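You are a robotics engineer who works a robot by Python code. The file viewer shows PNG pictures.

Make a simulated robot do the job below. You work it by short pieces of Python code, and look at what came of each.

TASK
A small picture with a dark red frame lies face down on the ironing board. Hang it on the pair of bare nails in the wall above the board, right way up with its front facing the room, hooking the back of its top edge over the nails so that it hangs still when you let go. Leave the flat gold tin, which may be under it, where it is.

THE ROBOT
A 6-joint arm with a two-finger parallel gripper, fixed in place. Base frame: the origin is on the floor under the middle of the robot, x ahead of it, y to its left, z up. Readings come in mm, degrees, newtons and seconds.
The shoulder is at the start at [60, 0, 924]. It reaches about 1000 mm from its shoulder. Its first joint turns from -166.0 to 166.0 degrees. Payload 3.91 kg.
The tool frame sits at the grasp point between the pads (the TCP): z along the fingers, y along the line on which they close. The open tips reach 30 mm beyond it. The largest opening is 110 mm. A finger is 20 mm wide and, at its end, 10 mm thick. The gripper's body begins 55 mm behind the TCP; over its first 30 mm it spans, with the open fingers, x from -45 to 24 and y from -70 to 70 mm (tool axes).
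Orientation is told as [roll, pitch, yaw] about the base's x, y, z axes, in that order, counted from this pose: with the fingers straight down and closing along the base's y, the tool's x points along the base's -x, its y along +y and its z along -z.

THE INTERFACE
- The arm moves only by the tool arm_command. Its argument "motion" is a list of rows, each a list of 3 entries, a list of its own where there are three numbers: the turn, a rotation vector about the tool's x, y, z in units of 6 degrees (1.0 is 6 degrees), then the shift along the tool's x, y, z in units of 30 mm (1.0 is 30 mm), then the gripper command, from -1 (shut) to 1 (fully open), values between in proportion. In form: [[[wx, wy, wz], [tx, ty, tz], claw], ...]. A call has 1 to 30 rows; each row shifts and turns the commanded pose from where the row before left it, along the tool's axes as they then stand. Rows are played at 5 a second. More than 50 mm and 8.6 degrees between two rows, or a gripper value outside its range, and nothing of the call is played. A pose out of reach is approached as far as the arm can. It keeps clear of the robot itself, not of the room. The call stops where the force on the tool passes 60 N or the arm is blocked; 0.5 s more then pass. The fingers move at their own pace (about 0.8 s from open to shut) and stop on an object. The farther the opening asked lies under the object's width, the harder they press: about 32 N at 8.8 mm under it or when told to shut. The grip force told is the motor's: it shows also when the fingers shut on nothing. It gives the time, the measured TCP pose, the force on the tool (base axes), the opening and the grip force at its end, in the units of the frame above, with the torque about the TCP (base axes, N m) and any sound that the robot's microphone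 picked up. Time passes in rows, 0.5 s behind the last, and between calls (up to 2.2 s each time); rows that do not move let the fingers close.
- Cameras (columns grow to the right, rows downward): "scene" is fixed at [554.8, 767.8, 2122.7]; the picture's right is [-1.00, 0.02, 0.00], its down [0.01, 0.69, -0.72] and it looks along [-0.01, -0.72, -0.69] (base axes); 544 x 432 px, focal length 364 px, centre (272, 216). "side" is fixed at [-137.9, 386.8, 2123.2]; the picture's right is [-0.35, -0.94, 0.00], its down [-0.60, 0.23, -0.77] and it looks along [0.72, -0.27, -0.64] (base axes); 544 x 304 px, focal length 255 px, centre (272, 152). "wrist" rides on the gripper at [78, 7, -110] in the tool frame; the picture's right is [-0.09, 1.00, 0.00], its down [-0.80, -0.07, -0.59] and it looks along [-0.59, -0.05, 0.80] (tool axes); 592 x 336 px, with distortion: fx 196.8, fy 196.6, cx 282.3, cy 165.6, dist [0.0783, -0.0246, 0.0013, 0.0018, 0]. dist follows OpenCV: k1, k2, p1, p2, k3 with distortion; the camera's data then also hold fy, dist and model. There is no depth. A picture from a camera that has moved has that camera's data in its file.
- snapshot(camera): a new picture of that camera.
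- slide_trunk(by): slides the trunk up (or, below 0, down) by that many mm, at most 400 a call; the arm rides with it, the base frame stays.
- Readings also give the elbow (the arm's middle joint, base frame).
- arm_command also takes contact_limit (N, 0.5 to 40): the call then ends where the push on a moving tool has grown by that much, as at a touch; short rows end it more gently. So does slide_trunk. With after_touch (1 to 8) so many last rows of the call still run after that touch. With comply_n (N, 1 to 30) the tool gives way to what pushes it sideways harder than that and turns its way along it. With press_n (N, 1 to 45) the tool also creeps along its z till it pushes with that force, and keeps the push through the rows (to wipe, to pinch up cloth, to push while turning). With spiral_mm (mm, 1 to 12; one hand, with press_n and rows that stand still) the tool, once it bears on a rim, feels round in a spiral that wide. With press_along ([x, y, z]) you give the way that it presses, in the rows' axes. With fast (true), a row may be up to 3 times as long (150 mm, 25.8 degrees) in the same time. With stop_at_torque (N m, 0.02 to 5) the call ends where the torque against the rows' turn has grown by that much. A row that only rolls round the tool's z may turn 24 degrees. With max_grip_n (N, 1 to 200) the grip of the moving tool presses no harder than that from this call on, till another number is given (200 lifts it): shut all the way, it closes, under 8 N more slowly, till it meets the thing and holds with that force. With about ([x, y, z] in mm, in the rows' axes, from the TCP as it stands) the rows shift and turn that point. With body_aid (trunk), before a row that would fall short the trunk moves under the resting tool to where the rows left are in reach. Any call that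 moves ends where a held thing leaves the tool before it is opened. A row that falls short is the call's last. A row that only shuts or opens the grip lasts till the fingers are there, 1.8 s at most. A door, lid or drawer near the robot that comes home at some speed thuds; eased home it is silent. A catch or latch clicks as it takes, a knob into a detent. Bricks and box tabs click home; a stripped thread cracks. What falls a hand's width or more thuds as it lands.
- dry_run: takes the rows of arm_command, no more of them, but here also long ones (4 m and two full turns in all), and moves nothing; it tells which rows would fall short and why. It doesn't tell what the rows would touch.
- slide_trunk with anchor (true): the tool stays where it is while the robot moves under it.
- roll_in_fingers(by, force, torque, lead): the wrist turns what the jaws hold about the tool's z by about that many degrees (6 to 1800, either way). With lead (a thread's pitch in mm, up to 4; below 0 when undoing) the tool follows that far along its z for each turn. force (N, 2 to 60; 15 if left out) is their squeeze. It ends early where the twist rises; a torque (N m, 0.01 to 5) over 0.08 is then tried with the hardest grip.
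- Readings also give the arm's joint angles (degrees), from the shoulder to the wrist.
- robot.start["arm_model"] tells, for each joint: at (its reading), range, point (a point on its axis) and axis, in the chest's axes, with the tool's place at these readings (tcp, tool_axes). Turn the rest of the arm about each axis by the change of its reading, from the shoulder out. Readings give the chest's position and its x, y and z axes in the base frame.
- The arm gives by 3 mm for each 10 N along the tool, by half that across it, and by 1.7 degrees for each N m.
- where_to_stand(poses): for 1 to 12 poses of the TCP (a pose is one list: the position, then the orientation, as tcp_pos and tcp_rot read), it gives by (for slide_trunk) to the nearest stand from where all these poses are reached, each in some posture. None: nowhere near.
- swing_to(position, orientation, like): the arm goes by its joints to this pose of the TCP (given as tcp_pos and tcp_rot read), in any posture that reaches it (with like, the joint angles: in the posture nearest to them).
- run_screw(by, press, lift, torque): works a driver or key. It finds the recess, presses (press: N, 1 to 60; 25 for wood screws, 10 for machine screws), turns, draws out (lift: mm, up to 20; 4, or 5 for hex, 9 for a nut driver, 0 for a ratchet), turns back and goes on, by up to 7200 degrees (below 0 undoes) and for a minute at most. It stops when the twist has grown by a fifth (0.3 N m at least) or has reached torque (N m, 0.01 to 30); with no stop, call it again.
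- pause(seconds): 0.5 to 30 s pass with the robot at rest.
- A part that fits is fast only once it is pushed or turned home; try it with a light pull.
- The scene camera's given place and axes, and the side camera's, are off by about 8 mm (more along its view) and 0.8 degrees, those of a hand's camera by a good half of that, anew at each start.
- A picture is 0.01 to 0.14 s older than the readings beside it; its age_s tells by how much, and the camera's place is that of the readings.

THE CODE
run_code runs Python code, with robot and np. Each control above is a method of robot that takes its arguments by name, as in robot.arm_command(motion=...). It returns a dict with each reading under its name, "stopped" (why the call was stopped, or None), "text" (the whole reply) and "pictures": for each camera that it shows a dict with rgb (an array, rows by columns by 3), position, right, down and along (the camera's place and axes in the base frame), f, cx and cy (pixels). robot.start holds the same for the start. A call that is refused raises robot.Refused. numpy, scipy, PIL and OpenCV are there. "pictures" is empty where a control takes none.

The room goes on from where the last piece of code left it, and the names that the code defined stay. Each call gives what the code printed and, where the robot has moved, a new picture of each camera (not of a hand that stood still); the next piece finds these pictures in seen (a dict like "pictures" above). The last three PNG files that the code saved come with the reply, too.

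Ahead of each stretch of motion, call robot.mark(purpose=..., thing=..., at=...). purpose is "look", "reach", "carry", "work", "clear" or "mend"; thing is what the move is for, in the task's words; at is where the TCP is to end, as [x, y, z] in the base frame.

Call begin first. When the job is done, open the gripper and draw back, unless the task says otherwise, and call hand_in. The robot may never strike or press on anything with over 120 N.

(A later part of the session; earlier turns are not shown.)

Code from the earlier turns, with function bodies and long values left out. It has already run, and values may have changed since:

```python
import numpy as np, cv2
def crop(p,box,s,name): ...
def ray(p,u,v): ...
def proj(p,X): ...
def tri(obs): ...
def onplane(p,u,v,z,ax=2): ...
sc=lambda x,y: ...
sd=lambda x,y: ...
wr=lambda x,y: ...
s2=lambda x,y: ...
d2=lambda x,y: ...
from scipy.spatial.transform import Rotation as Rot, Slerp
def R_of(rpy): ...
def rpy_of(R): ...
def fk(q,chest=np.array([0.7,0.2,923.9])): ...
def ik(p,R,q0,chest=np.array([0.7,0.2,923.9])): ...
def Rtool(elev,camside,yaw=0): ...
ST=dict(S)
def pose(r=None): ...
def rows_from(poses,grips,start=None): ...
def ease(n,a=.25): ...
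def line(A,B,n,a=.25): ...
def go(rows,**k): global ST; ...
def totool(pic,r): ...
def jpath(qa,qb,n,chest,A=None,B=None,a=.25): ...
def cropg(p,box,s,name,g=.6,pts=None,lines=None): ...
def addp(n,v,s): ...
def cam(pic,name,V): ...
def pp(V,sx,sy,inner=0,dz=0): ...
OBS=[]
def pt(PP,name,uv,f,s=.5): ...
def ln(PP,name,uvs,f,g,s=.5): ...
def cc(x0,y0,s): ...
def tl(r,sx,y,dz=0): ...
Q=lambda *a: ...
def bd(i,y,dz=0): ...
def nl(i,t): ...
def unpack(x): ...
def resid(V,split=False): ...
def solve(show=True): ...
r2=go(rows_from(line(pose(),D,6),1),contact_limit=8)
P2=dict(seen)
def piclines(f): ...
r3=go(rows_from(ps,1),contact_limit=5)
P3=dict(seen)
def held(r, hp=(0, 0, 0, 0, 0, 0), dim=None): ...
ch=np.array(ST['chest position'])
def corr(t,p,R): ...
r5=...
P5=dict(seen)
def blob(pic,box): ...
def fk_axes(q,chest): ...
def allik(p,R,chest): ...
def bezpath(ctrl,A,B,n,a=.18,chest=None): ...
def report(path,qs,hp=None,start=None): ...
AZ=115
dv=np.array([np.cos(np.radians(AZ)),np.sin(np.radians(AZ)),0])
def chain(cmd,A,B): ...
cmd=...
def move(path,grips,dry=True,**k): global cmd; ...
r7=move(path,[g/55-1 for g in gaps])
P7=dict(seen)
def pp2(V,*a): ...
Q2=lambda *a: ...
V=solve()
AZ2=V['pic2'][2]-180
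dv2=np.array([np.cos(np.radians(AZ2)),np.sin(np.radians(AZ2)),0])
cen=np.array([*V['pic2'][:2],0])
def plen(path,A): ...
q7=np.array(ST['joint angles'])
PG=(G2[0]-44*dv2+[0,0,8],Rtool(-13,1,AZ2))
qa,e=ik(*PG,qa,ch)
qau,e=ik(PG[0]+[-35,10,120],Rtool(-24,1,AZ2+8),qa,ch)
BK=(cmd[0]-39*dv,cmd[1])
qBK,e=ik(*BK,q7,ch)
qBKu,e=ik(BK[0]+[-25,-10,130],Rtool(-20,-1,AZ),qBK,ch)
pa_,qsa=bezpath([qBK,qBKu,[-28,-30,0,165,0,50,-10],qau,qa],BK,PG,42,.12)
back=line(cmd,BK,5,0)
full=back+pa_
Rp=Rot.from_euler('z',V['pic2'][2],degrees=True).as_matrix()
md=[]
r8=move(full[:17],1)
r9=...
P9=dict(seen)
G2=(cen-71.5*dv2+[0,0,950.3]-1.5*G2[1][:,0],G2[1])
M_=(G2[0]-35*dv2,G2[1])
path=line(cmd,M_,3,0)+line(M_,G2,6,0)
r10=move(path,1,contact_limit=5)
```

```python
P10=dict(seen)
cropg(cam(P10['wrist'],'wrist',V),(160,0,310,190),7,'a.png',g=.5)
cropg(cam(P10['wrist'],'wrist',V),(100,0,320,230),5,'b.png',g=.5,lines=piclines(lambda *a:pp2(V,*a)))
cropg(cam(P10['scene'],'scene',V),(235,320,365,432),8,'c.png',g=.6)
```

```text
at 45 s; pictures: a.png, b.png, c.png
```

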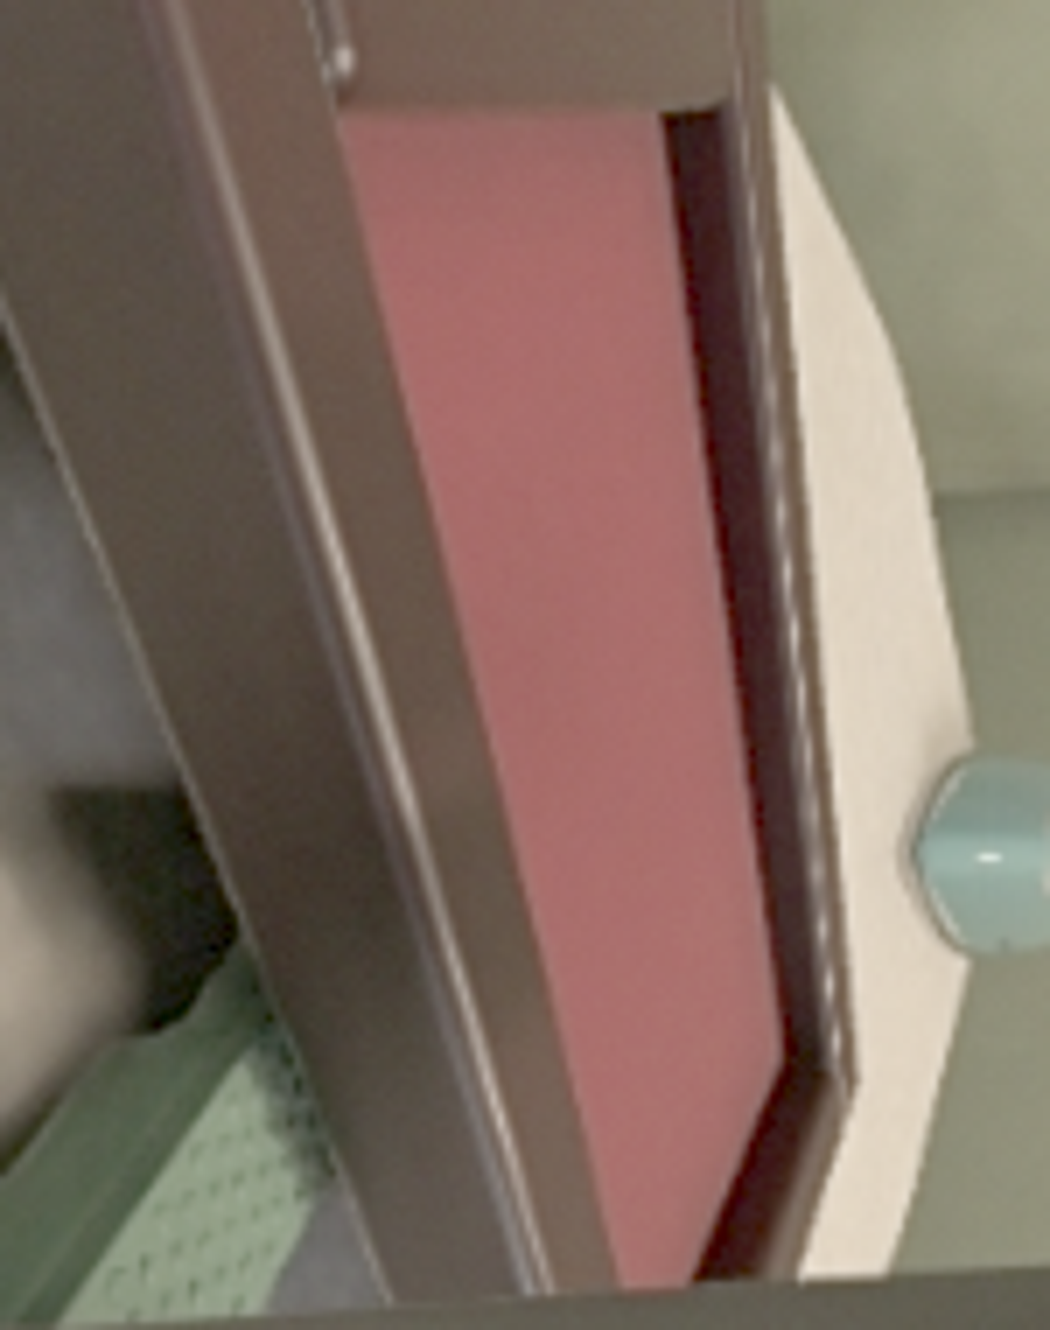

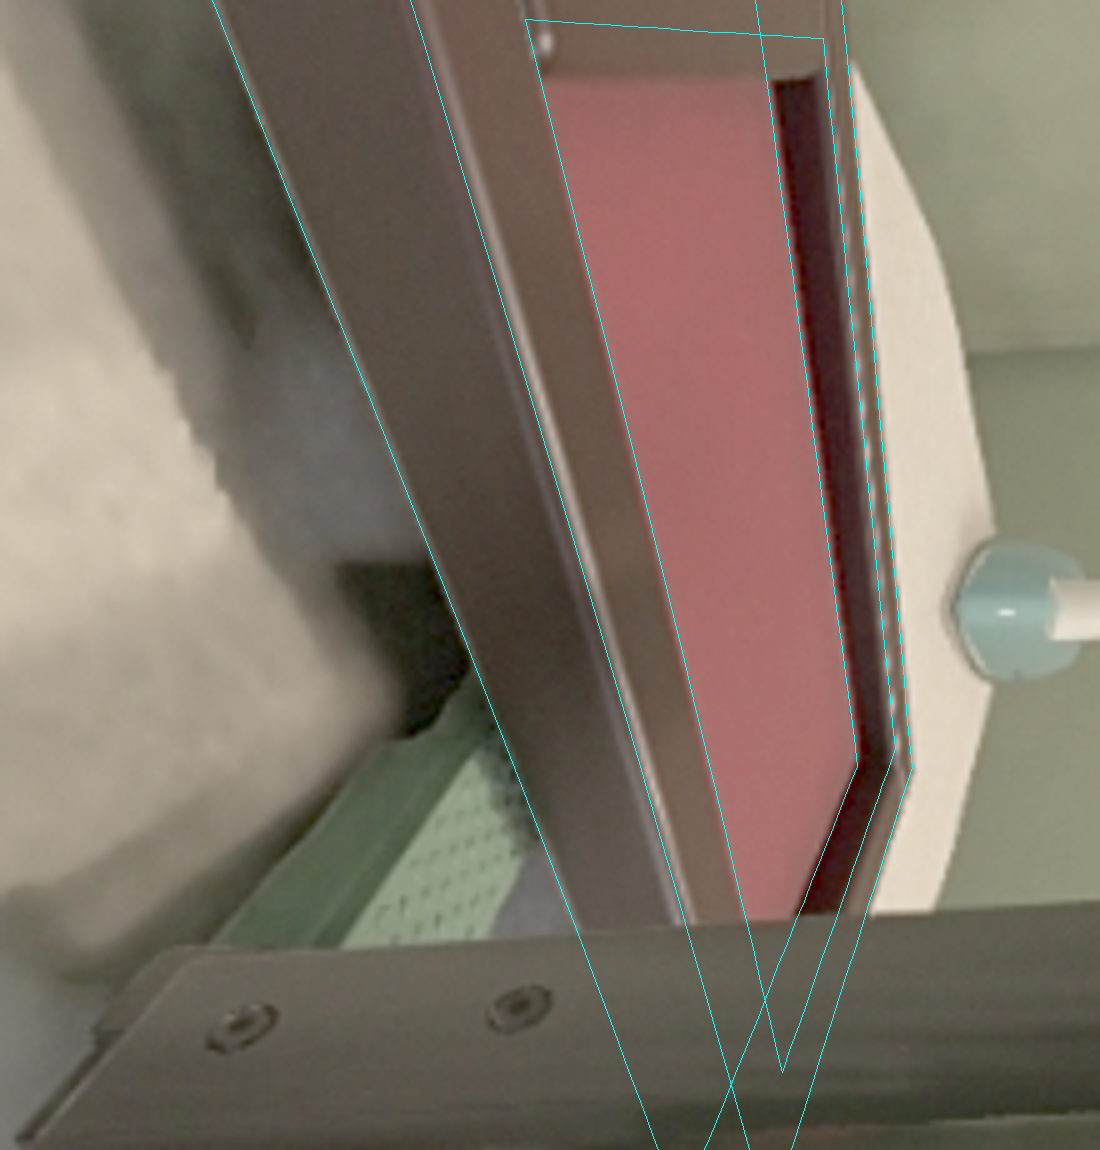

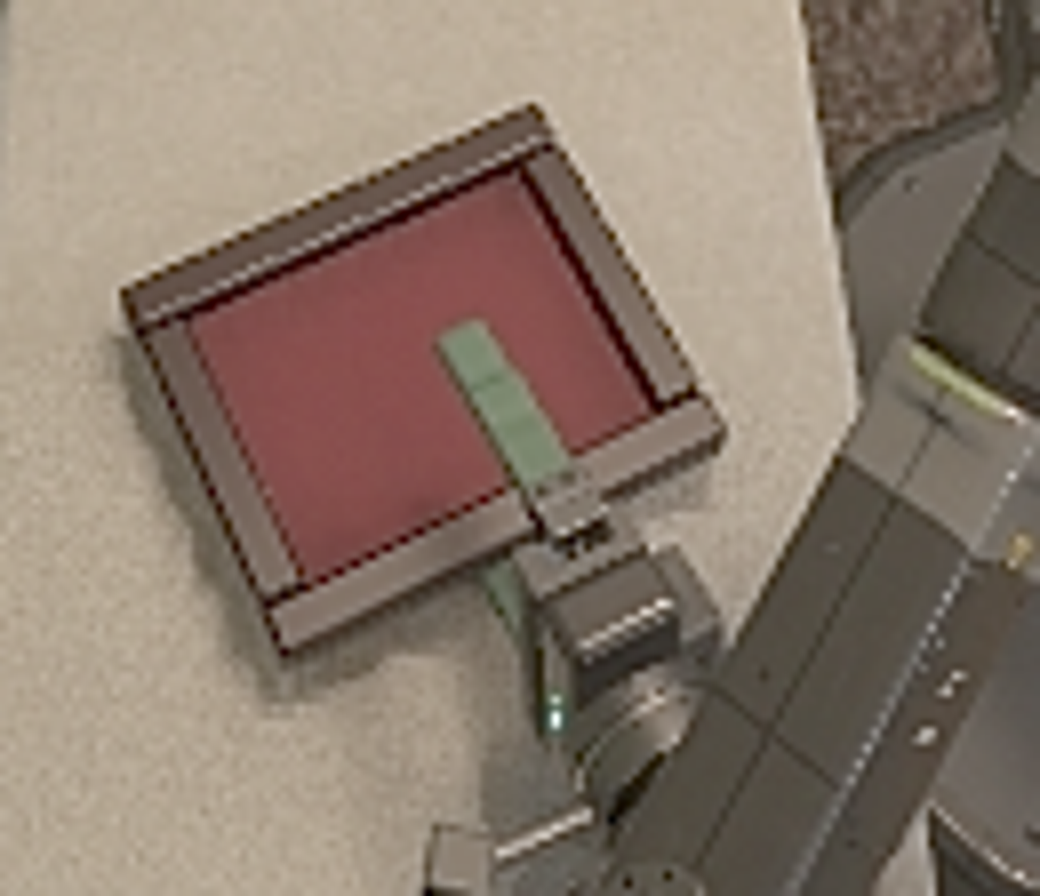

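```python
p,R=cmd
Ge=(p+4*dv2+[0,0,0.5],Rtool(-20,1,AZ2))
path=[(p+[0,0,1],R),(p+[0,0,1],R)]+line((p+[0,0,1],R),Ge,8,0)+[Ge]*3
gaps=[100,90,80,70,60,50,41,33,26,20,14,0,0]
robot.mark(purpose="reach",thing="picture",at=Ge[0].tolist())
r11=move(path,[g/55-1 for g in gaps])
```

```text
clock: 49.0
tcp_pos: [472.9, 279.1, 948.9]
tcp_rot: [69.7, -0.2, -155.0]
wrist_force: [-0.4, -0.1, 0.4]
mean force: [0.37, -0.11, 0.02]
wrist_torque: [0.08, 0.05, 0.05]
finger_gap: 20.6
finger_force: 31.0
joint angles: [-50.4, 45.4, 0.0, 68.0, 119.6, -103.4, 31.4]
elbow: [231.7, 209.5, 1264.5]
joints allow a turn about the tool's z of: [140.0, -200.0]
trunk travel left (down, up): [-339.0, 201.0]
chest position: [0.3, 2.1, 923.8]
chest axes: [[1.0, 0.0, -0.0009], [0.0, 1.0, -0.0015], [0.0009, 0.0015, 1.0]]
err [ 0.1 -0.7 -1.9] [0.19, 0.31, 0.21]
at 49 s; pictures: scene, wrist, side
```

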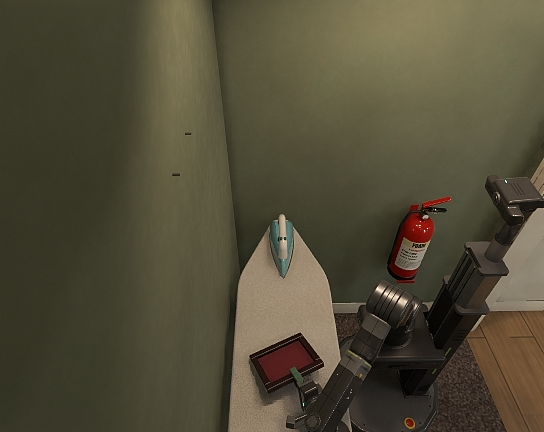

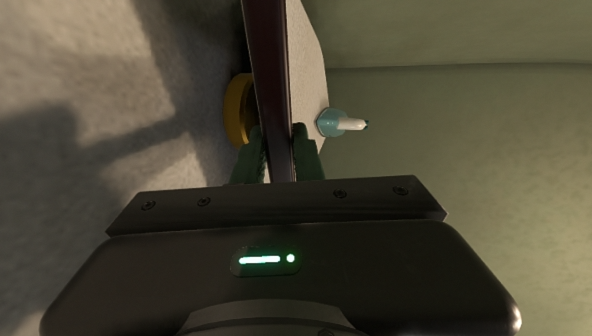

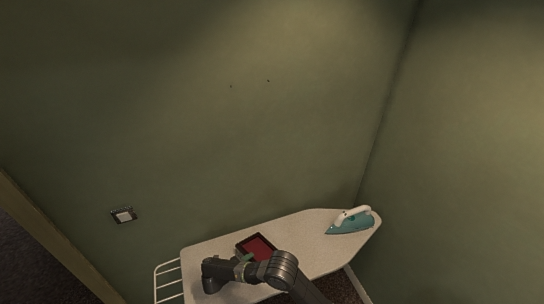

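```python
P11=dict(seen)
FL=np.diag([-1.,-1,1])
def held2(r,hp=(0,0,4,0,0,0),dim=None):
    p,R=pose(r) if isinstance(r,dict) else r
    return held((p,R@FL),hp,dim)
cropg(cam(P11['wrist'],'wrist',V),(170,0,370,200),5,'a.png',g=.5)
cropg(cam(P11['scene'],'scene',V),(235,320,345,420),10,'b.png',g=.5)
cropg(cam(P11['scene'],'scene',V),(235,320,345,420),10,'c.png',g=.5,lines=piclines(held2(r11)))
```

```text
at 49 s; pictures: a.png, b.png, c.png
```

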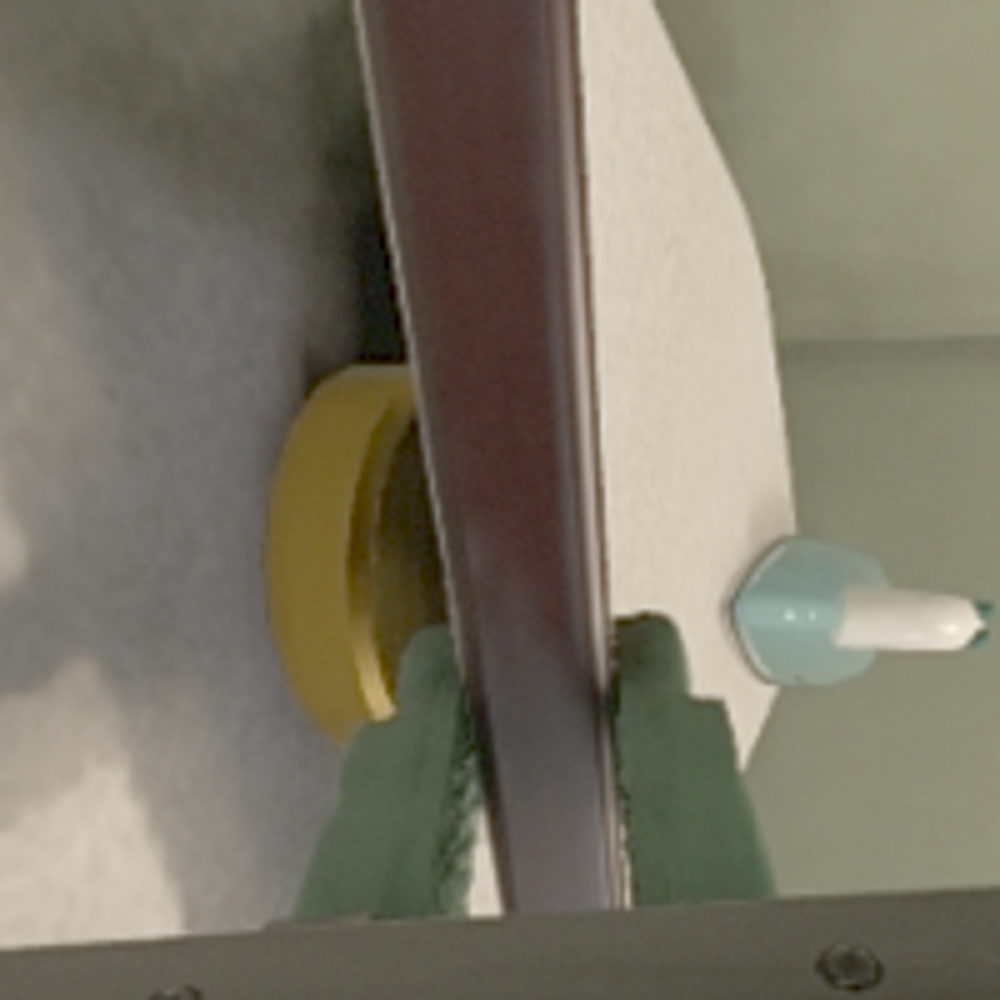

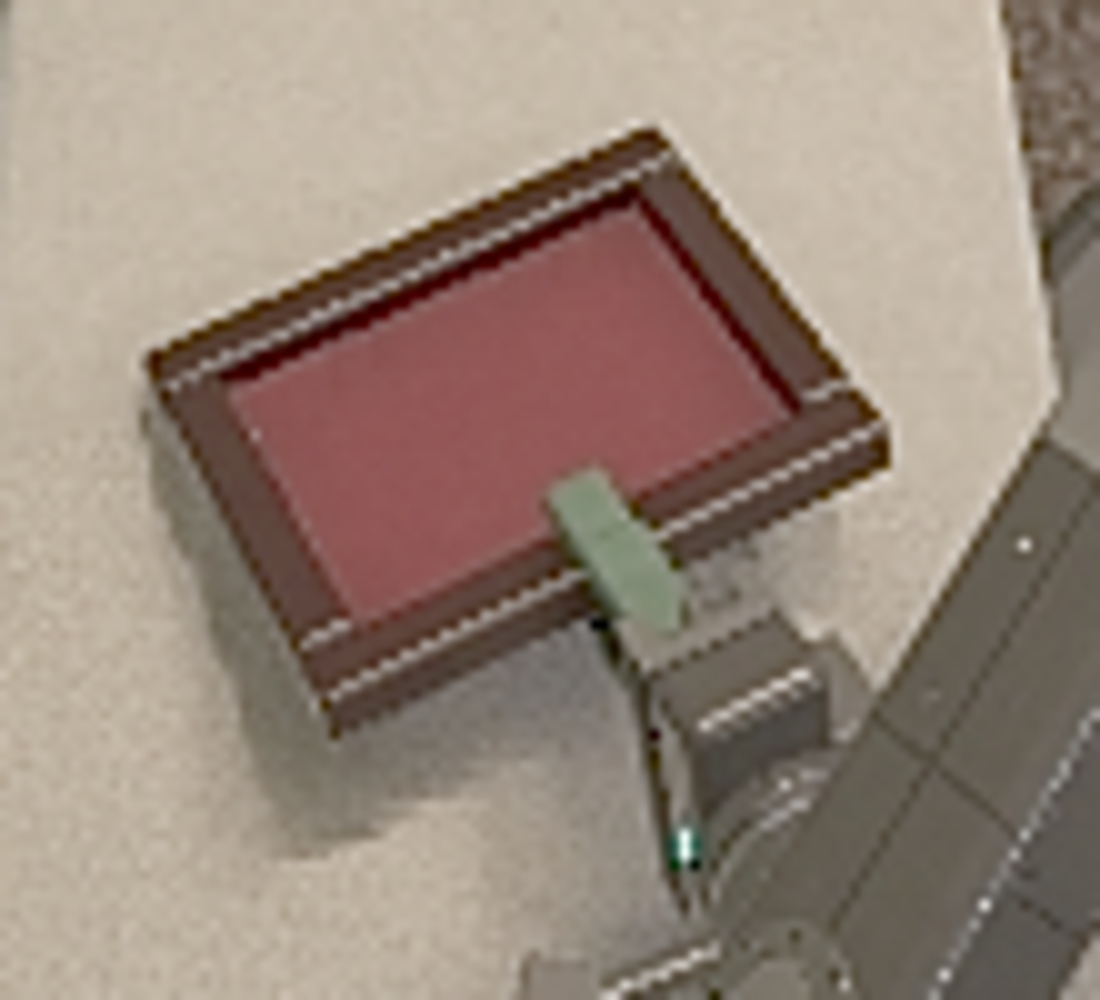

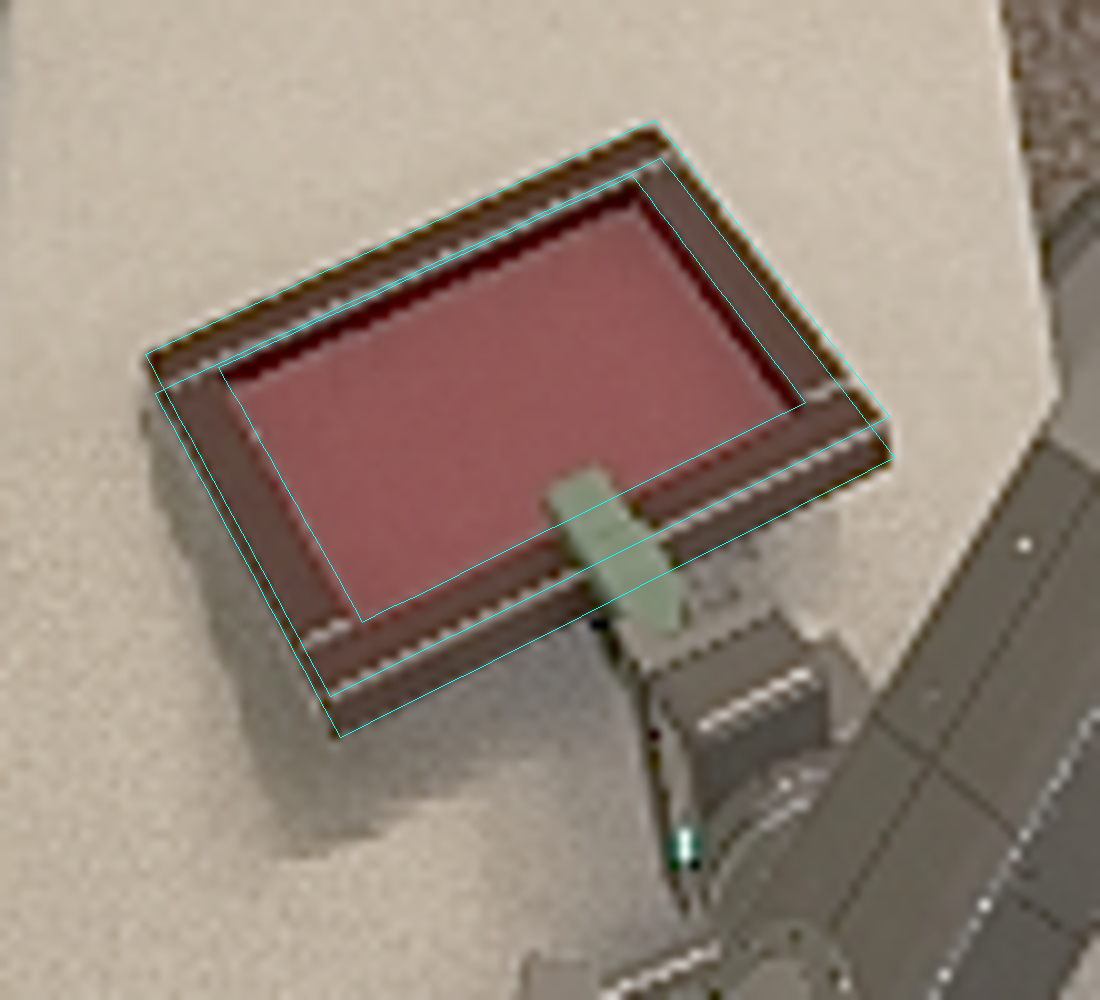

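```python
q11=np.array(ST['joint angles'])
H2=(np.array([634,152.5,1589.]),Rtool(72,-1))
qH2,e=ik(*H2,[-25,25,0,49,10,-56,-119],ch)
print(qH2,ik(np.array([674,152.5,1592.]),H2[1],qH2,ch))
qgu,e=ik(cmd[0]+[-25,5,130],cmd[1],q11,ch)
pc,qsc=bezpath([q11,qgu,[-54,14,0,72,40,-96,-85],qH2],cmd,H2,30)
report(pc,qsc,(0,0,4,0,0,0),cmd)
print(robot.dry_run(motion=rows_from(pc,-1,cmd))['text'])
print(robot.dry_run(motion=rows_from(pc[1::2]+[(np.array([676,152.5,1594.]),H2[1])],-1,cmd))['text'])
```

```text
[ -23.5   29.9    0.    39.1    8.9  -52.8 -117.9] (array([ -21.9,   36.5,    0. ,   28.4,    8.9,  -48.5, -116.8]), np.float64(1.6137058748427683e-12))
0 [472. 281. 962.] [0.4, -0.85, -0.34] hand maxx 521 minz 890 pic maxx 631 minz 896 wr [ 391.  456. 1031.] [ -51.   45.    0.   68.  119. -104.   30.]
1 [473. 282. 980.] [0.41, -0.85, -0.33] hand maxx 520 minz 909 pic maxx 633 minz 916 wr [ 389.  456. 1047.] [ -51.   43.    0.   67.  118. -105.   27.]
2 [ 476.  281. 1005.] [0.44, -0.85, -0.3] hand maxx 519 minz 933 pic maxx 639 minz 942 wr [ 387.  455. 1066.] [ -51.   41.    0.   66.  115. -106.   23.]
3 [ 482.  278. 1033.] [0.47, -0.84, -0.26] hand maxx 519 minz 961 pic maxx 648 minz 973 wr [ 385.  450. 1086.] [ -52.   39.    0.   66.  112. -106.   17.]
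4 [ 490.  272. 1065.] [0.51, -0.83, -0.2] hand maxx 527 minz 994 pic maxx 661 minz 1009 wr [ 384.  443. 1107.] [ -52.   37.    0.   66.  107. -106.   10.]
5 [ 498.  266. 1097.] [0.55, -0.82, -0.14] hand maxx 538 minz 1027 pic maxx 673 minz 1045 wr [ 385.  435. 1125.] [ -52.   35.    0.   65.  102. -106.    2.]
6 [ 507.  260. 1128.] [0.58, -0.81, -0.07] hand maxx 548 minz 1057 pic maxx 684 minz 1081 wr [ 387.  426. 1142.] [ -52.   34.    0.   65.   97. -105.   -5.]
7 [ 515.  254. 1158.] [0.61, -0.79, 0.0] hand maxx 557 minz 1083 pic maxx 694 minz 1116 wr [ 390.  416. 1157.] [ -51.   32.    0.   65.   92. -104.  -12.]
8 [ 523.  248. 1188.] [0.63, -0.78, 0.08] hand maxx 566 minz 1110 pic maxx 703 minz 1139 wr [ 394.  407. 1171.] [ -51.   31.    0.   65.   87. -102.  -19.]
9 [ 529.  242. 1217.] [0.63, -0.76, 0.16] hand maxx 573 minz 1137 pic maxx 710 minz 1162 wr [ 399.  397. 1185.] [ -50.   29.    0.   64.   82. -101.  -26.]
10 [ 535.  236. 1246.] [0.64, -0.73, 0.23] hand maxx 579 minz 1158 pic maxx 716 minz 1186 wr [ 405.  387. 1198.] [-50.  28.   0.  64.  77. -99. -33.]
11 [ 540.  231. 1275.] [0.63, -0.71, 0.31] hand maxx 585 minz 1173 pic maxx 720 minz 1210 wr [ 411.  376. 1211.] [-49.  27.   0.  63.  72. -97. -39.]
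12 [ 545.  225. 1303.] [0.62, -0.68, 0.38] hand maxx 590 minz 1188 pic maxx 723 minz 1235 wr [ 418.  366. 1224.] [-48.  27.   0.  63.  67. -95. -45.]
13 [ 548.  221. 1330.] [0.6, -0.66, 0.46] hand maxx 595 minz 1204 pic maxx 724 minz 1260 wr [ 425.  355. 1237.] [-48.  26.   0.  62.  63. -93. -52.]
14 [ 551.  217. 1357.] [0.58, -0.62, 0.53] hand maxx 599 minz 1221 pic maxx 724 minz 1285 wr [ 432.  344. 1249.] [-47.  25.   0.  61.  58. -91. -58.]
15 [ 553.  213. 1383.] [0.55, -0.59, 0.59] hand maxx 603 minz 1239 pic maxx 722 minz 1311 wr [ 440.  333. 1261.] [-46.  25.   0.  61.  54. -89. -63.]
16 [ 555.  209. 1407.] [0.52, -0.55, 0.65] hand maxx 607 minz 1257 pic maxx 719 minz 1338 wr [ 449.  322. 1273.] [-44.  25.   0.  60.  49. -87. -69.]
17 [ 557.  206. 1431.] [0.49, -0.51, 0.71] hand maxx 612 minz 1277 pic maxx 714 minz 1364 wr [ 457.  310. 1286.] [-43.  24.   0.  59.  45. -84. -74.]
18 [ 560.  203. 1454.] [0.45, -0.46, 0.76] hand maxx 616 minz 1297 pic maxx 709 minz 1391 wr [ 466.  298. 1298.] [-42.  24.   0.  57.  41. -82. -80.]
19 [ 562.  200. 1475.] [0.42, -0.42, 0.81] hand maxx 622 minz 1317 pic maxx 704 minz 1418 wr [ 476.  285. 1309.] [-40.  24.   0.  56.  37. -79. -85.]
20 [ 566.  197. 1495.] [0.39, -0.37, 0.85] hand maxx 628 minz 1338 pic maxx 698 minz 1444 wr [ 486.  272. 1321.] [-39.  24.   0.  55.  33. -76. -90.]
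21 [ 570.  194. 1513.] [0.36, -0.31, 0.88] hand maxx 635 minz 1359 pic maxx 692 minz 1468 wr [ 497.  259. 1333.] [-37.  25.   0.  53.  29. -73. -94.]
22 [ 576.  191. 1530.] [0.33, -0.26, 0.91] hand maxx 643 minz 1379 pic maxx 687 minz 1491 wr [ 508.  244. 1344.] [-35.  25.   0.  51.  25. -70. -99.]
23 [ 583.  187. 1545.] [0.31, -0.2, 0.93] hand maxx 652 minz 1400 pic maxx 683 minz 1514 wr [ 519.  228. 1355.] [ -33.   26.    0.   49.   22.  -67. -103.]
24 [ 592.  181. 1559.] [0.3, -0.15, 0.94] hand maxx 663 minz 1420 pic maxx 681 minz 1535 wr [ 531.  212. 1366.] [ -31.   26.    0.   47.   18.  -64. -107.]
25 [ 604.  174. 1570.] [0.29, -0.1, 0.95] hand maxx 675 minz 1438 pic maxx 682 minz 1555 wr [ 543.  194. 1375.] [ -29.   27.    0.   45.   15.  -60. -111.]
26 [ 614.  167. 1578.] [0.3, -0.06, 0.95] hand maxx 685 minz 1452 pic maxx 685 minz 1569 wr [ 554.  179. 1383.] [ -27.   28.    0.   43.   13.  -58. -114.]
27 [ 623.  161. 1584.] [0.3, -0.03, 0.95] hand maxx 694 minz 1462 pic maxx 688 minz 1579 wr [ 562.  167. 1388.] [ -25.   29.    0.   41.   11.  -55. -116.]
28 [ 630.  156. 1587.] [0.31, -0.01, 0.95] hand maxx 701 minz 1469 pic maxx 692 minz 1586 wr [ 567.  158. 1392.] [ -24.   30.    0.   40.   10.  -54. -117.]
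29 [ 634.  152. 1589.] [0.31, 0.0, 0.95] hand maxx 705 minz 1473 pic maxx 694 minz 1589 wr [ 571.  152. 1394.] [ -23.   30.    0.   39.    9.  -53. -118.]
7.789362374282388 33.9015780928869
every row is in reach
every row is in reach
at 49 s; pictures: scene, wrist, side
```

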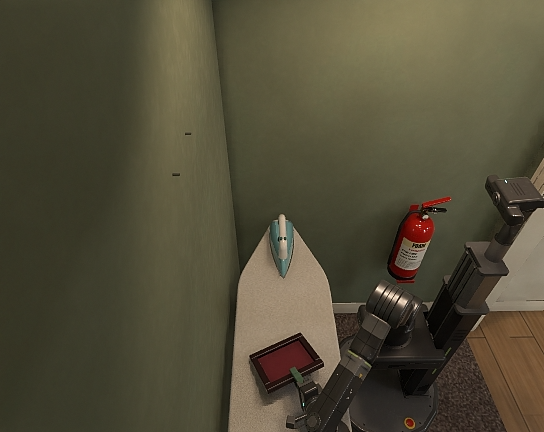

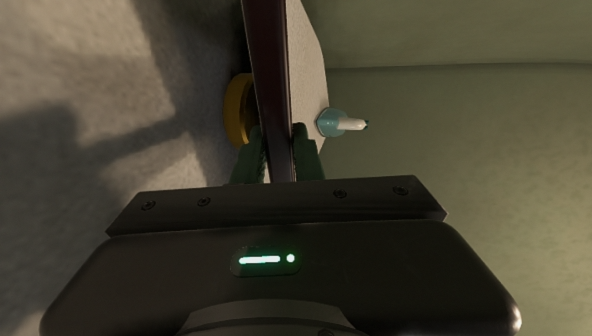

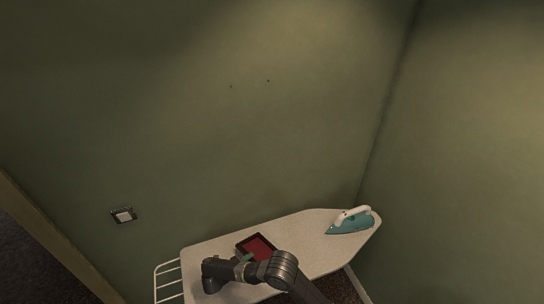

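```python
H2=(np.array([628,152.5,1589.]),Rtool(72,-1));qH2,e=ik(*H2,qH2,ch)
pc,qsc=bezpath([q11,qgu,[-54,14,0,72,40,-96,-85],qH2],cmd,H2,30)
u=ease(30,.18)
pc2=[(p-np.array([50*np.sin(np.pi*min(1,t/.92))**2,0,0]),R) for (p,R),t in zip(pc,u)]
q=q11;qs2=[]
for p,R in pc2: q,e=ik(p,R,q,ch);qs2.append(q)
mx=max(held2(P_)(a,b,0,d)[0] for P_ in pc2 for a in(-1,1) for b in(-1,1) for d in(0,1))
print(mx,np.min(qs2,0),np.max(qs2,0));assert mx<695
robot.mark(purpose="carry",thing="picture",at=[670,152.5,1581])
r12=move(pc2,-1)
```

```text
688.1724223154935 [ -53.8   20.1    0.    40.5    9.  -107.  -118.1] [-23.7  44.7   0.   68.7 118.8 -53.2  30.1]
clock: 55.5
tcp_pos: [630.9, 152.1, 1587.9]
tcp_rot: [-161.9, 0.1, 90.0]
wrist_force: [0.8, -0.4, -1.6]
wrist_torque: [-0.02, 0.05, -0.02]
finger_gap: 20.6
finger_force: 31.7
joint angles: [-23.6, 28.9, 0.0, 40.7, 8.7, -53.3, -117.9]
elbow: [211.3, 66.4, 1326.0]
joints allow a turn about the tool's z of: [290.0, -50.0]
trunk travel left (down, up): [-339.0, 201.0]
chest position: [0.5, 0.4, 923.8]
chest axes: [[1.0, 0.0, -0.0012], [0.0, 1.0, -0.0006], [0.0012, 0.0006, 1.0]]
err [ 2.9 -0.4 -1.1] [-0.1, 0.1, -0.0]
at 55 s; pictures: scene, wrist, side
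```

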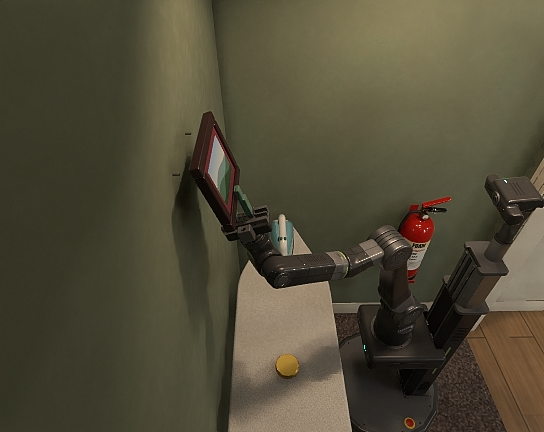

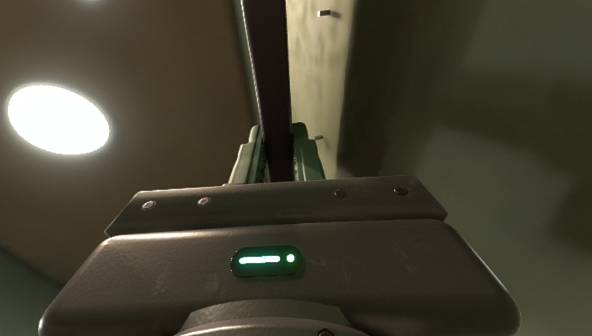

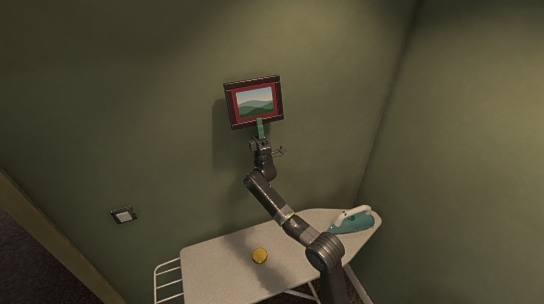

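```python
P12=dict(seen)
NP=lambda V:[nl(i,t)(V) for i in(0,1) for t in(0,1)]
cropg(cam(P12['wrist'],'wrist',V),(230,0,400,190),6,'a.png',g=.6,pts=NP(V))
cropg(cam(P12['scene'],'scene',V),(160,100,290,280),7,'b.png',g=.6)
cropg(cam(P12['side'],'side',V),(205,60,305,170),10,'c.png',g=.7)
```

```text
at 55 s; pictures: a.png, b.png, c.png
```

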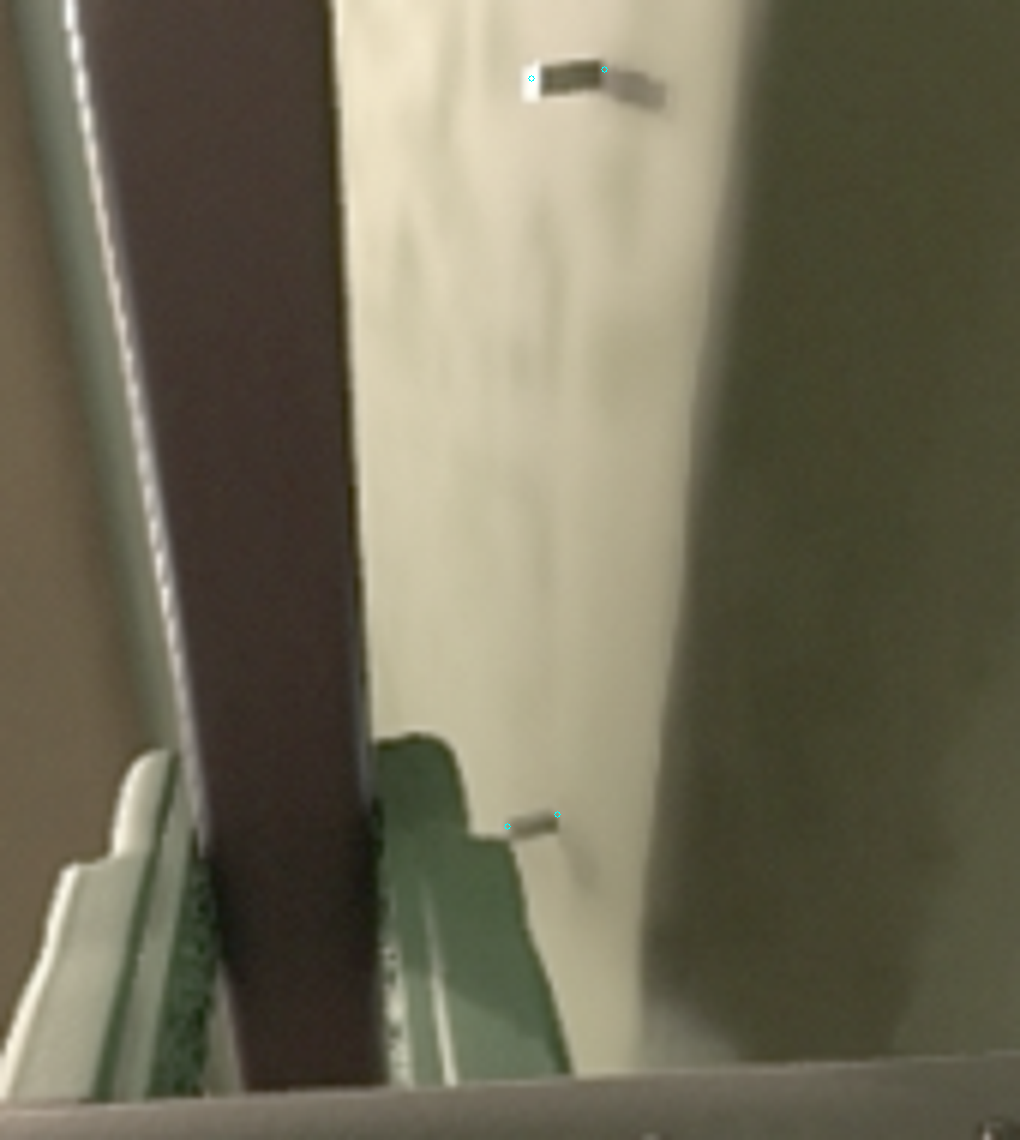

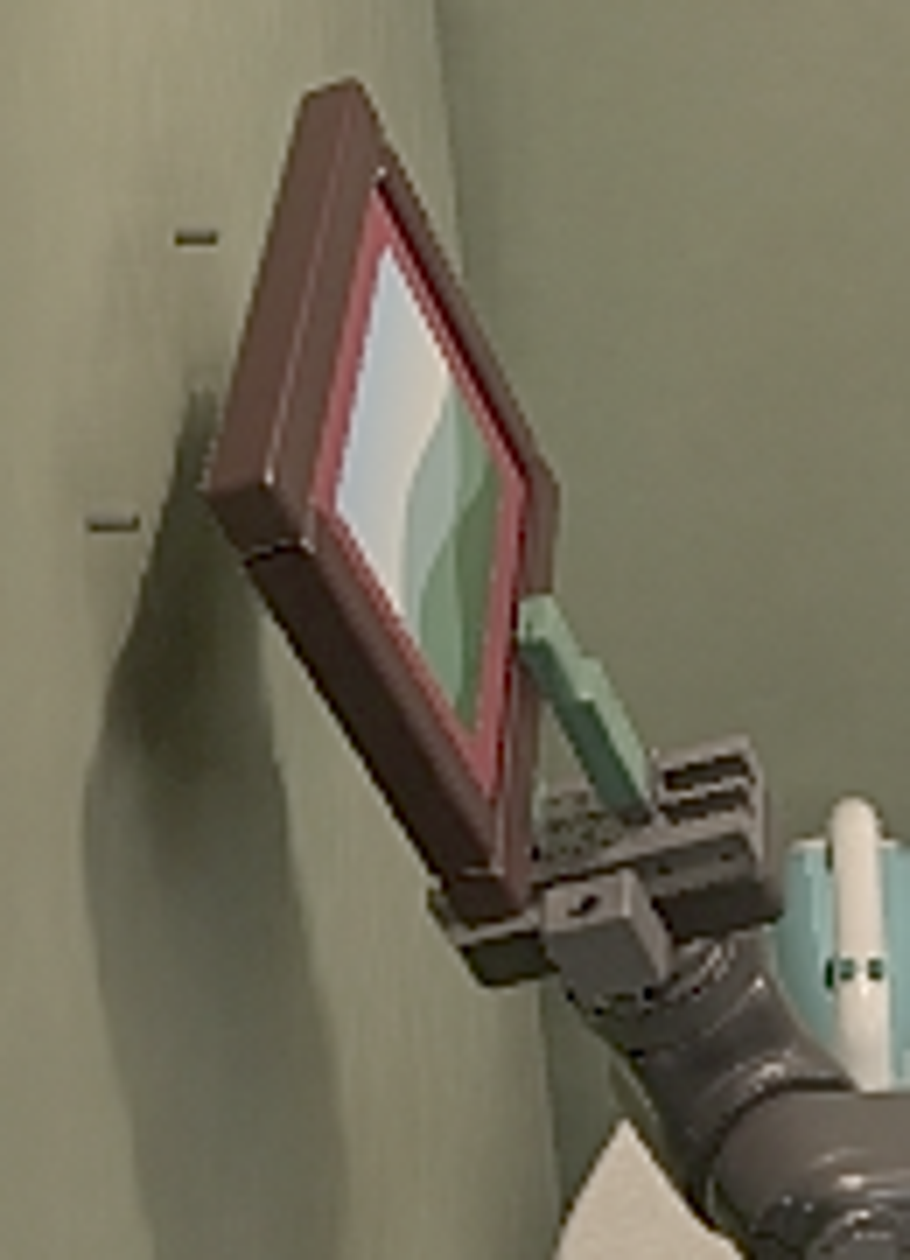

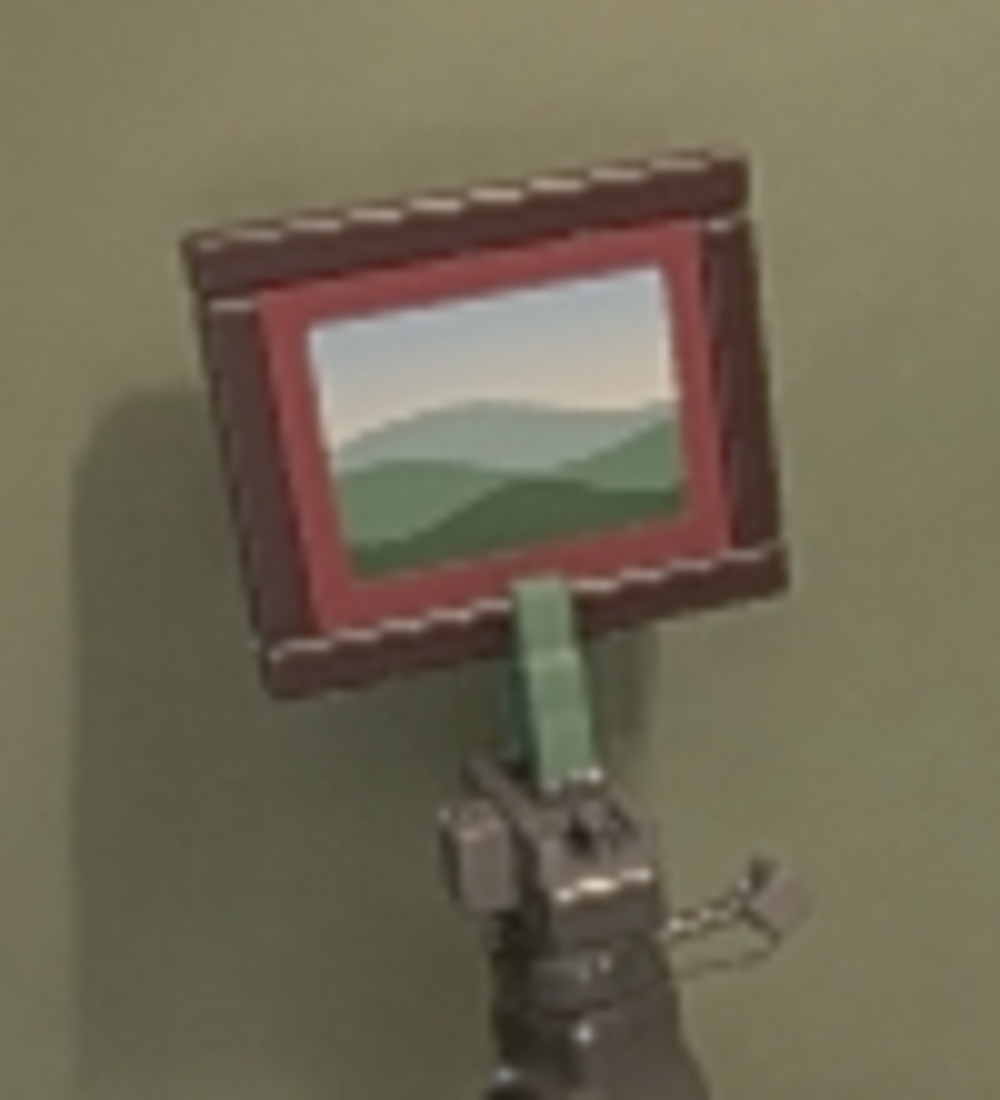

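```python
addp('hd',[162.5,202,21,21.5],[3,3,3,1]);addp('print',[90,125,3],[20,20,2])
addp('hp1',[0,0,4,0,0,0],[3,.8,3,.5,1,.5]);addp('hp2',[0,0,3,0,0,0],[3,.8,3,.5,1,.5]);addp('nyaw',[0],[.6])
def hq(which,r,sx,sy,kind,face):
    # kind 0 outer,1 inner,2 print,3 joint of bars on the outer side ; face 0 back,1 front,2 print plane
    def f(V):
        p,R=pose(r) if isinstance(r,dict) else r
        if which=='hp2': R=R@FL
        Hh,W,b,T=V['hd'];hp=V[which]
        h,w=[(Hh/2,W/2),(Hh/2-b,W/2-b),(V['print'][0]/2,V['print'][1]/2),(Hh/2-b,W/2)][kind]
        return p+R@(hp[:3]+Rot.from_rotvec(hp[3:],degrees=True).apply([-sy*w,[-T/2,T/2,T/2-V['print'][2]][face],Hh/2+sx*h]))
    return f
n0=len(OBS)
c=cc(155,105,9)
for uv,a in [((513,252),(1,1,2,2)),((721,426),(-1,1,2,2)),((467,680),(-1,-1,2,2)),((267,508),(1,-1,2,2))]: pt(P5,'side',c(*uv),hq('hp1',r5,*a),.3)
pt(P5,'side',c(610,581),tl(r5,0,16),.5)
c=cc(260,195,6)
for uv,a in [((209,211),(1,1,2,2)),((308,225),(-1,1,2,2)),((329,645),(-1,-1,2,2)),((230,680),(1,-1,2,2))]: pt(P5,'scene',c(*uv),hq('hp1',r5,*a),.4)
pt(P5,'scene',c(343,428),tl(r5,0,10.5),.7)
c=cc(160,165,16);pt(P5,'wrist',c(378,331),nl(1,0),.7);pt(P5,'wrist',c(464,355),nl(1,1),.7)
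# hp2: sy=+1 is the camera side (-y in the base)
c=cc(205,60,10)
for uv,a,s in [((307,325),(1,-1,2,2),.25),((660,265),(1,1,2,2),.25),((688,513),(-1,1,2,2),.3),((355,586),(-1,-1,2,2),.3),((257,292),(1,-1,1,2),.4),((698,222),(1,1,1,2),.4),((729,552),(-1,1,1,2),.4),((318,632),(-1,-1,1,2),.4),((270,703),(-1,-1,0,1),.4),((790,590),(-1,1,0,1),.4),((746,160),(1,1,0,1),.5)]: pt(P12,'side',c(*uv),hq('hp2',r12,*a),s)
ln(P12,'side',[c(181,250),c(222,470),c(259,660)],hq('hp2',r12,1,-1,0,0),hq('hp2',r12,-1,-1,0,0),.4)
pt(P12,'side',c(539,584),tl(r12,0,-15),.4)
c=cc(160,100,7)
for uv,a,s in [((391,240),(1,1,2,2),.6),((333,510),(1,-1,2,2),.5),((505,478),(-1,1,2,2),.5),((470,745),(-1,-1,2,2),.6),((302,95),(1,1,0,0),.7),((355,73),(1,1,0,1),.7),((204,492),(1,-1,0,0),.7),((268,479),(1,-1,0,1),.7),((246,563),(1,-1,3,0),.5),((306,546),(1,-1,3,1),.5),((441,882),(-1,-1,3,0),.5),((498,872),(-1,-1,3,1),.5),((560,487),(-1,1,0,1),.7)]: pt(P12,'scene',c(*uv),hq('hp2',r12,*a),s)
pt(P12,'scene',c(535,617),tl(r12,0,-15),.6)
c=cc(230,0,6)
pt(P12,'wrist',c(603,72),nl(0,0),.4);pt(P12,'wrist',c(535,81),nl(0,1),.4);pt(P12,'wrist',c(558,819),nl(1,0),.4);pt(P12,'wrist',c(508,832),nl(1,1),.4)
V=solve()
for nm,a in [('top back outer',(0,0)),('top back inner',(1,0))]:
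    print(nm,hq('hp2',r12,1,1,*a)(V),hq('hp2',r12,1,-1,*a)(V))
print(NP(V))
WT=totool(cam(P12['wrist'],'wrist',V),r12);print(WT['position'])
# inner width from the close wrist views, on the backing plane
for PP,r,c,uvs in [(P10,r10,cc(160,0,7),[(659,114),(783,1055)]),(P9,r9,cc(100,0,5),[(831,80),(893,682)]),(P7,r7,cc(260,0,5),[(166,44),(186,722)]),(P3,r3,cc(260,0,5),[(196,45),(208,742)]),(P2,r2,cc(260,0,5),[(172,46),(190,682)])]:
    cw=cam(PP['wrist'],'wrist',V);p,R=pose(r);d=R[:,2]*[1,1,0];d/=np.linalg.norm(d)
    cen_=np.array([*(V['pic'] if PP in (P2,P3) and False else (V['pic'] if r in (r2,r3) and False else V['pic2']))[:2],0]) if False else np.array([*(V['pic'] if (r is r2 or r is r3) else V['pic2'])[:2],0])
    X=[]
    for uv in uvs:
        o,e=ray(cw,*c(*uv));X.append(o+e*((cen_-o)@d+60)/(e@d))
    print([round((x-p)@R[:,0],1) for x in X],np.linalg.norm(X[0]-X[1]).round(1),[x[2].round(1) for x in X])
```

```text
scene [-0.42, 3.19, 7.06, 0.34, -0.23, 0.06] +- [1.71, 1.51, 3.73, 0.1, 0.11, 0.09]
side [3.77, -1.25, 4.46, 0.14, -0.22, -0.41] +- [3.8, 2.72, 4.28, 0.15, 0.22, 0.11]
wrist [2.01, 5.97, -0.35, -0.09, 0.49, -0.24] +- [0.31, 0.72, 0.81, 0.13, 0.08, 0.08]
fs [1.001, 1.0, 0.998] +- [0.0, 0.0, 0.0]
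pic [500.53, 213.23, 916.28, 0.08] +- [0.94, 0.64, 0.38, 0.17]
dim [162.08, 201.32, 19.89, 18.26, 11.91] +- [0.67, 0.72, 0.38, 0.44, 0.54]
tip [9.48, 29.81] +- [0.14, 0.69]
board [310.46, 689.63, 877.56, -0.22] +- [1.41, 1.55, 1.26, 0.26]
iron [501.08, -161.18, 887.37] +- [2.71, 2.0, 4.37]
nail [731.95, 13.34, 80.53, 224.08, 1712.51] +- [0.61, 0.41, 0.36, 0.58, 0.95]
pic2 [501.75, 218.71, 114.8] +- [1.12, 0.95, 0.31]
hd [163.1, 202.12, 20.99, 17.99] +- [1.05, 1.11, 0.56, 0.78]
print [91.68, 130.02, 3.73] +- [0.73, 0.67, 0.7]
hp1 [1.42, 0.15, 3.85, -0.29, 0.5, -0.04] +- [0.85, 0.67, 1.26, 0.35, 0.31, 0.3]
hp2 [1.44, -0.06, 4.87, 0.09, 0.5, -0.12] +- [0.77, 0.58, 1.04, 0.26, 0.2, 0.26]
nyaw [0.0] +- [0.6]
rms 0.6610381739181439
  out wrist [510.6 103.5] [-1.3 -0.2]
top back outer [ 692.    54.2 1745.7] [ 691.9  256.3 1743.6]
top back inner [ 685.4   74.9 1725.6] [ 685.3  235.1 1723.8]
[array([ 732. ,   80.5, 1712.5]), array([ 718.6,   80.5, 1712.5]), array([ 732. ,  224.1, 1712.5]), array([ 718.6,  224.1, 1712.5])]
[  73.9    7.3 -113.6]
[np.float64(75.6), np.float64(-82.1)] 157.7 [np.float64(904.9), np.float64(905.1)]
[np.float64(73.7), np.float64(-84.4)] 158.2 [np.float64(905.2), np.float64(905.4)]
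[np.float64(78.8), np.float64(-77.5)] 156.3 [np.float64(904.8), np.float64(905.2)]
[np.float64(79.1), np.float64(-80.0)] 159.1 [np.float64(905.0), np.float64(905.5)]
[np.float64(77.8), np.float64(-82.2)] 160.0 [np.float64(903.0), np.float64(903.7)]
at 55 s; pictures: none, as the robot has not moved
```

```python
for n,(u_,v_),x in [('rail R',(415,176),12),('rail R2',(446,213),14),('rail L',(138,191),12),('rail L2',(105,231),14),('body R',(452,223),24),('body R2',(519,320),24)]: print(n,onplane(WT,u_,v_,x,0))
top=(hq('hp2',r12,1,1,1,0)(V)+hq('hp2',r12,1,-1,1,0)(V))/2
dR=Rot.from_rotvec([0.6,-0.5,0],degrees=True).as_matrix()
shift=np.array([37.0,152.3-top[1],-2])
T1=(top+shift+dR@(cmd[0]-top),dR@cmd[1]);print(top,T1[0],rpy_of(T1[1]))
Tm=(T1[0]-[17,0,0],T1[1])
robot.mark(purpose="carry",thing="picture",at=(T1[0]-[0,0,7]).tolist())
r13=move(line(cmd,Tm,5,0)+line(Tm,T1,6,0),-1,contact_limit=3)
```

```text
rail R [ 12.   61.7 -44.4]
rail R2 [ 14.   59.5 -66.6]
rail L [ 12.  -66.3 -43.1]
rail L2 [ 14.  -63.5 -66.5]
body R [ 24.   50.1 -77.8]
body R2 [ 24.   47.8 -99.5]
[ 685.4  155.  1724.7] [ 666.2  151.2 1586.5] [-162.5   -0.6   90. ]
clock: 58.2
tcp_pos: [668.3, 149.9, 1583.7]
tcp_rot: [-162.3, -0.4, 90.0]
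wrist_force: [0.1, 0.0, -1.4]
wrist_torque: [-0.01, 0.04, 0.01]
finger_gap: 20.6
finger_force: 31.4
joint angles: [-21.9, 35.1, 0.0, 32.0, 8.7, -51.1, -116.4]
elbow: [250.2, 76.1, 1304.5]
joints allow a turn about the tool's z of: [290.0, -50.0]
trunk travel left (down, up): [-339.0, 201.0]
chest position: [0.7, 0.5, 923.8]
chest axes: [[1.0, 0.0, -0.0014], [0.0, 1.0, -0.0006], [0.0014, 0.0006, 1.0]]
err [ 2.1 -1.3 -2.8] [-0.2, 0.2, -0.0]
at 58 s; pictures: scene, wrist, side
```

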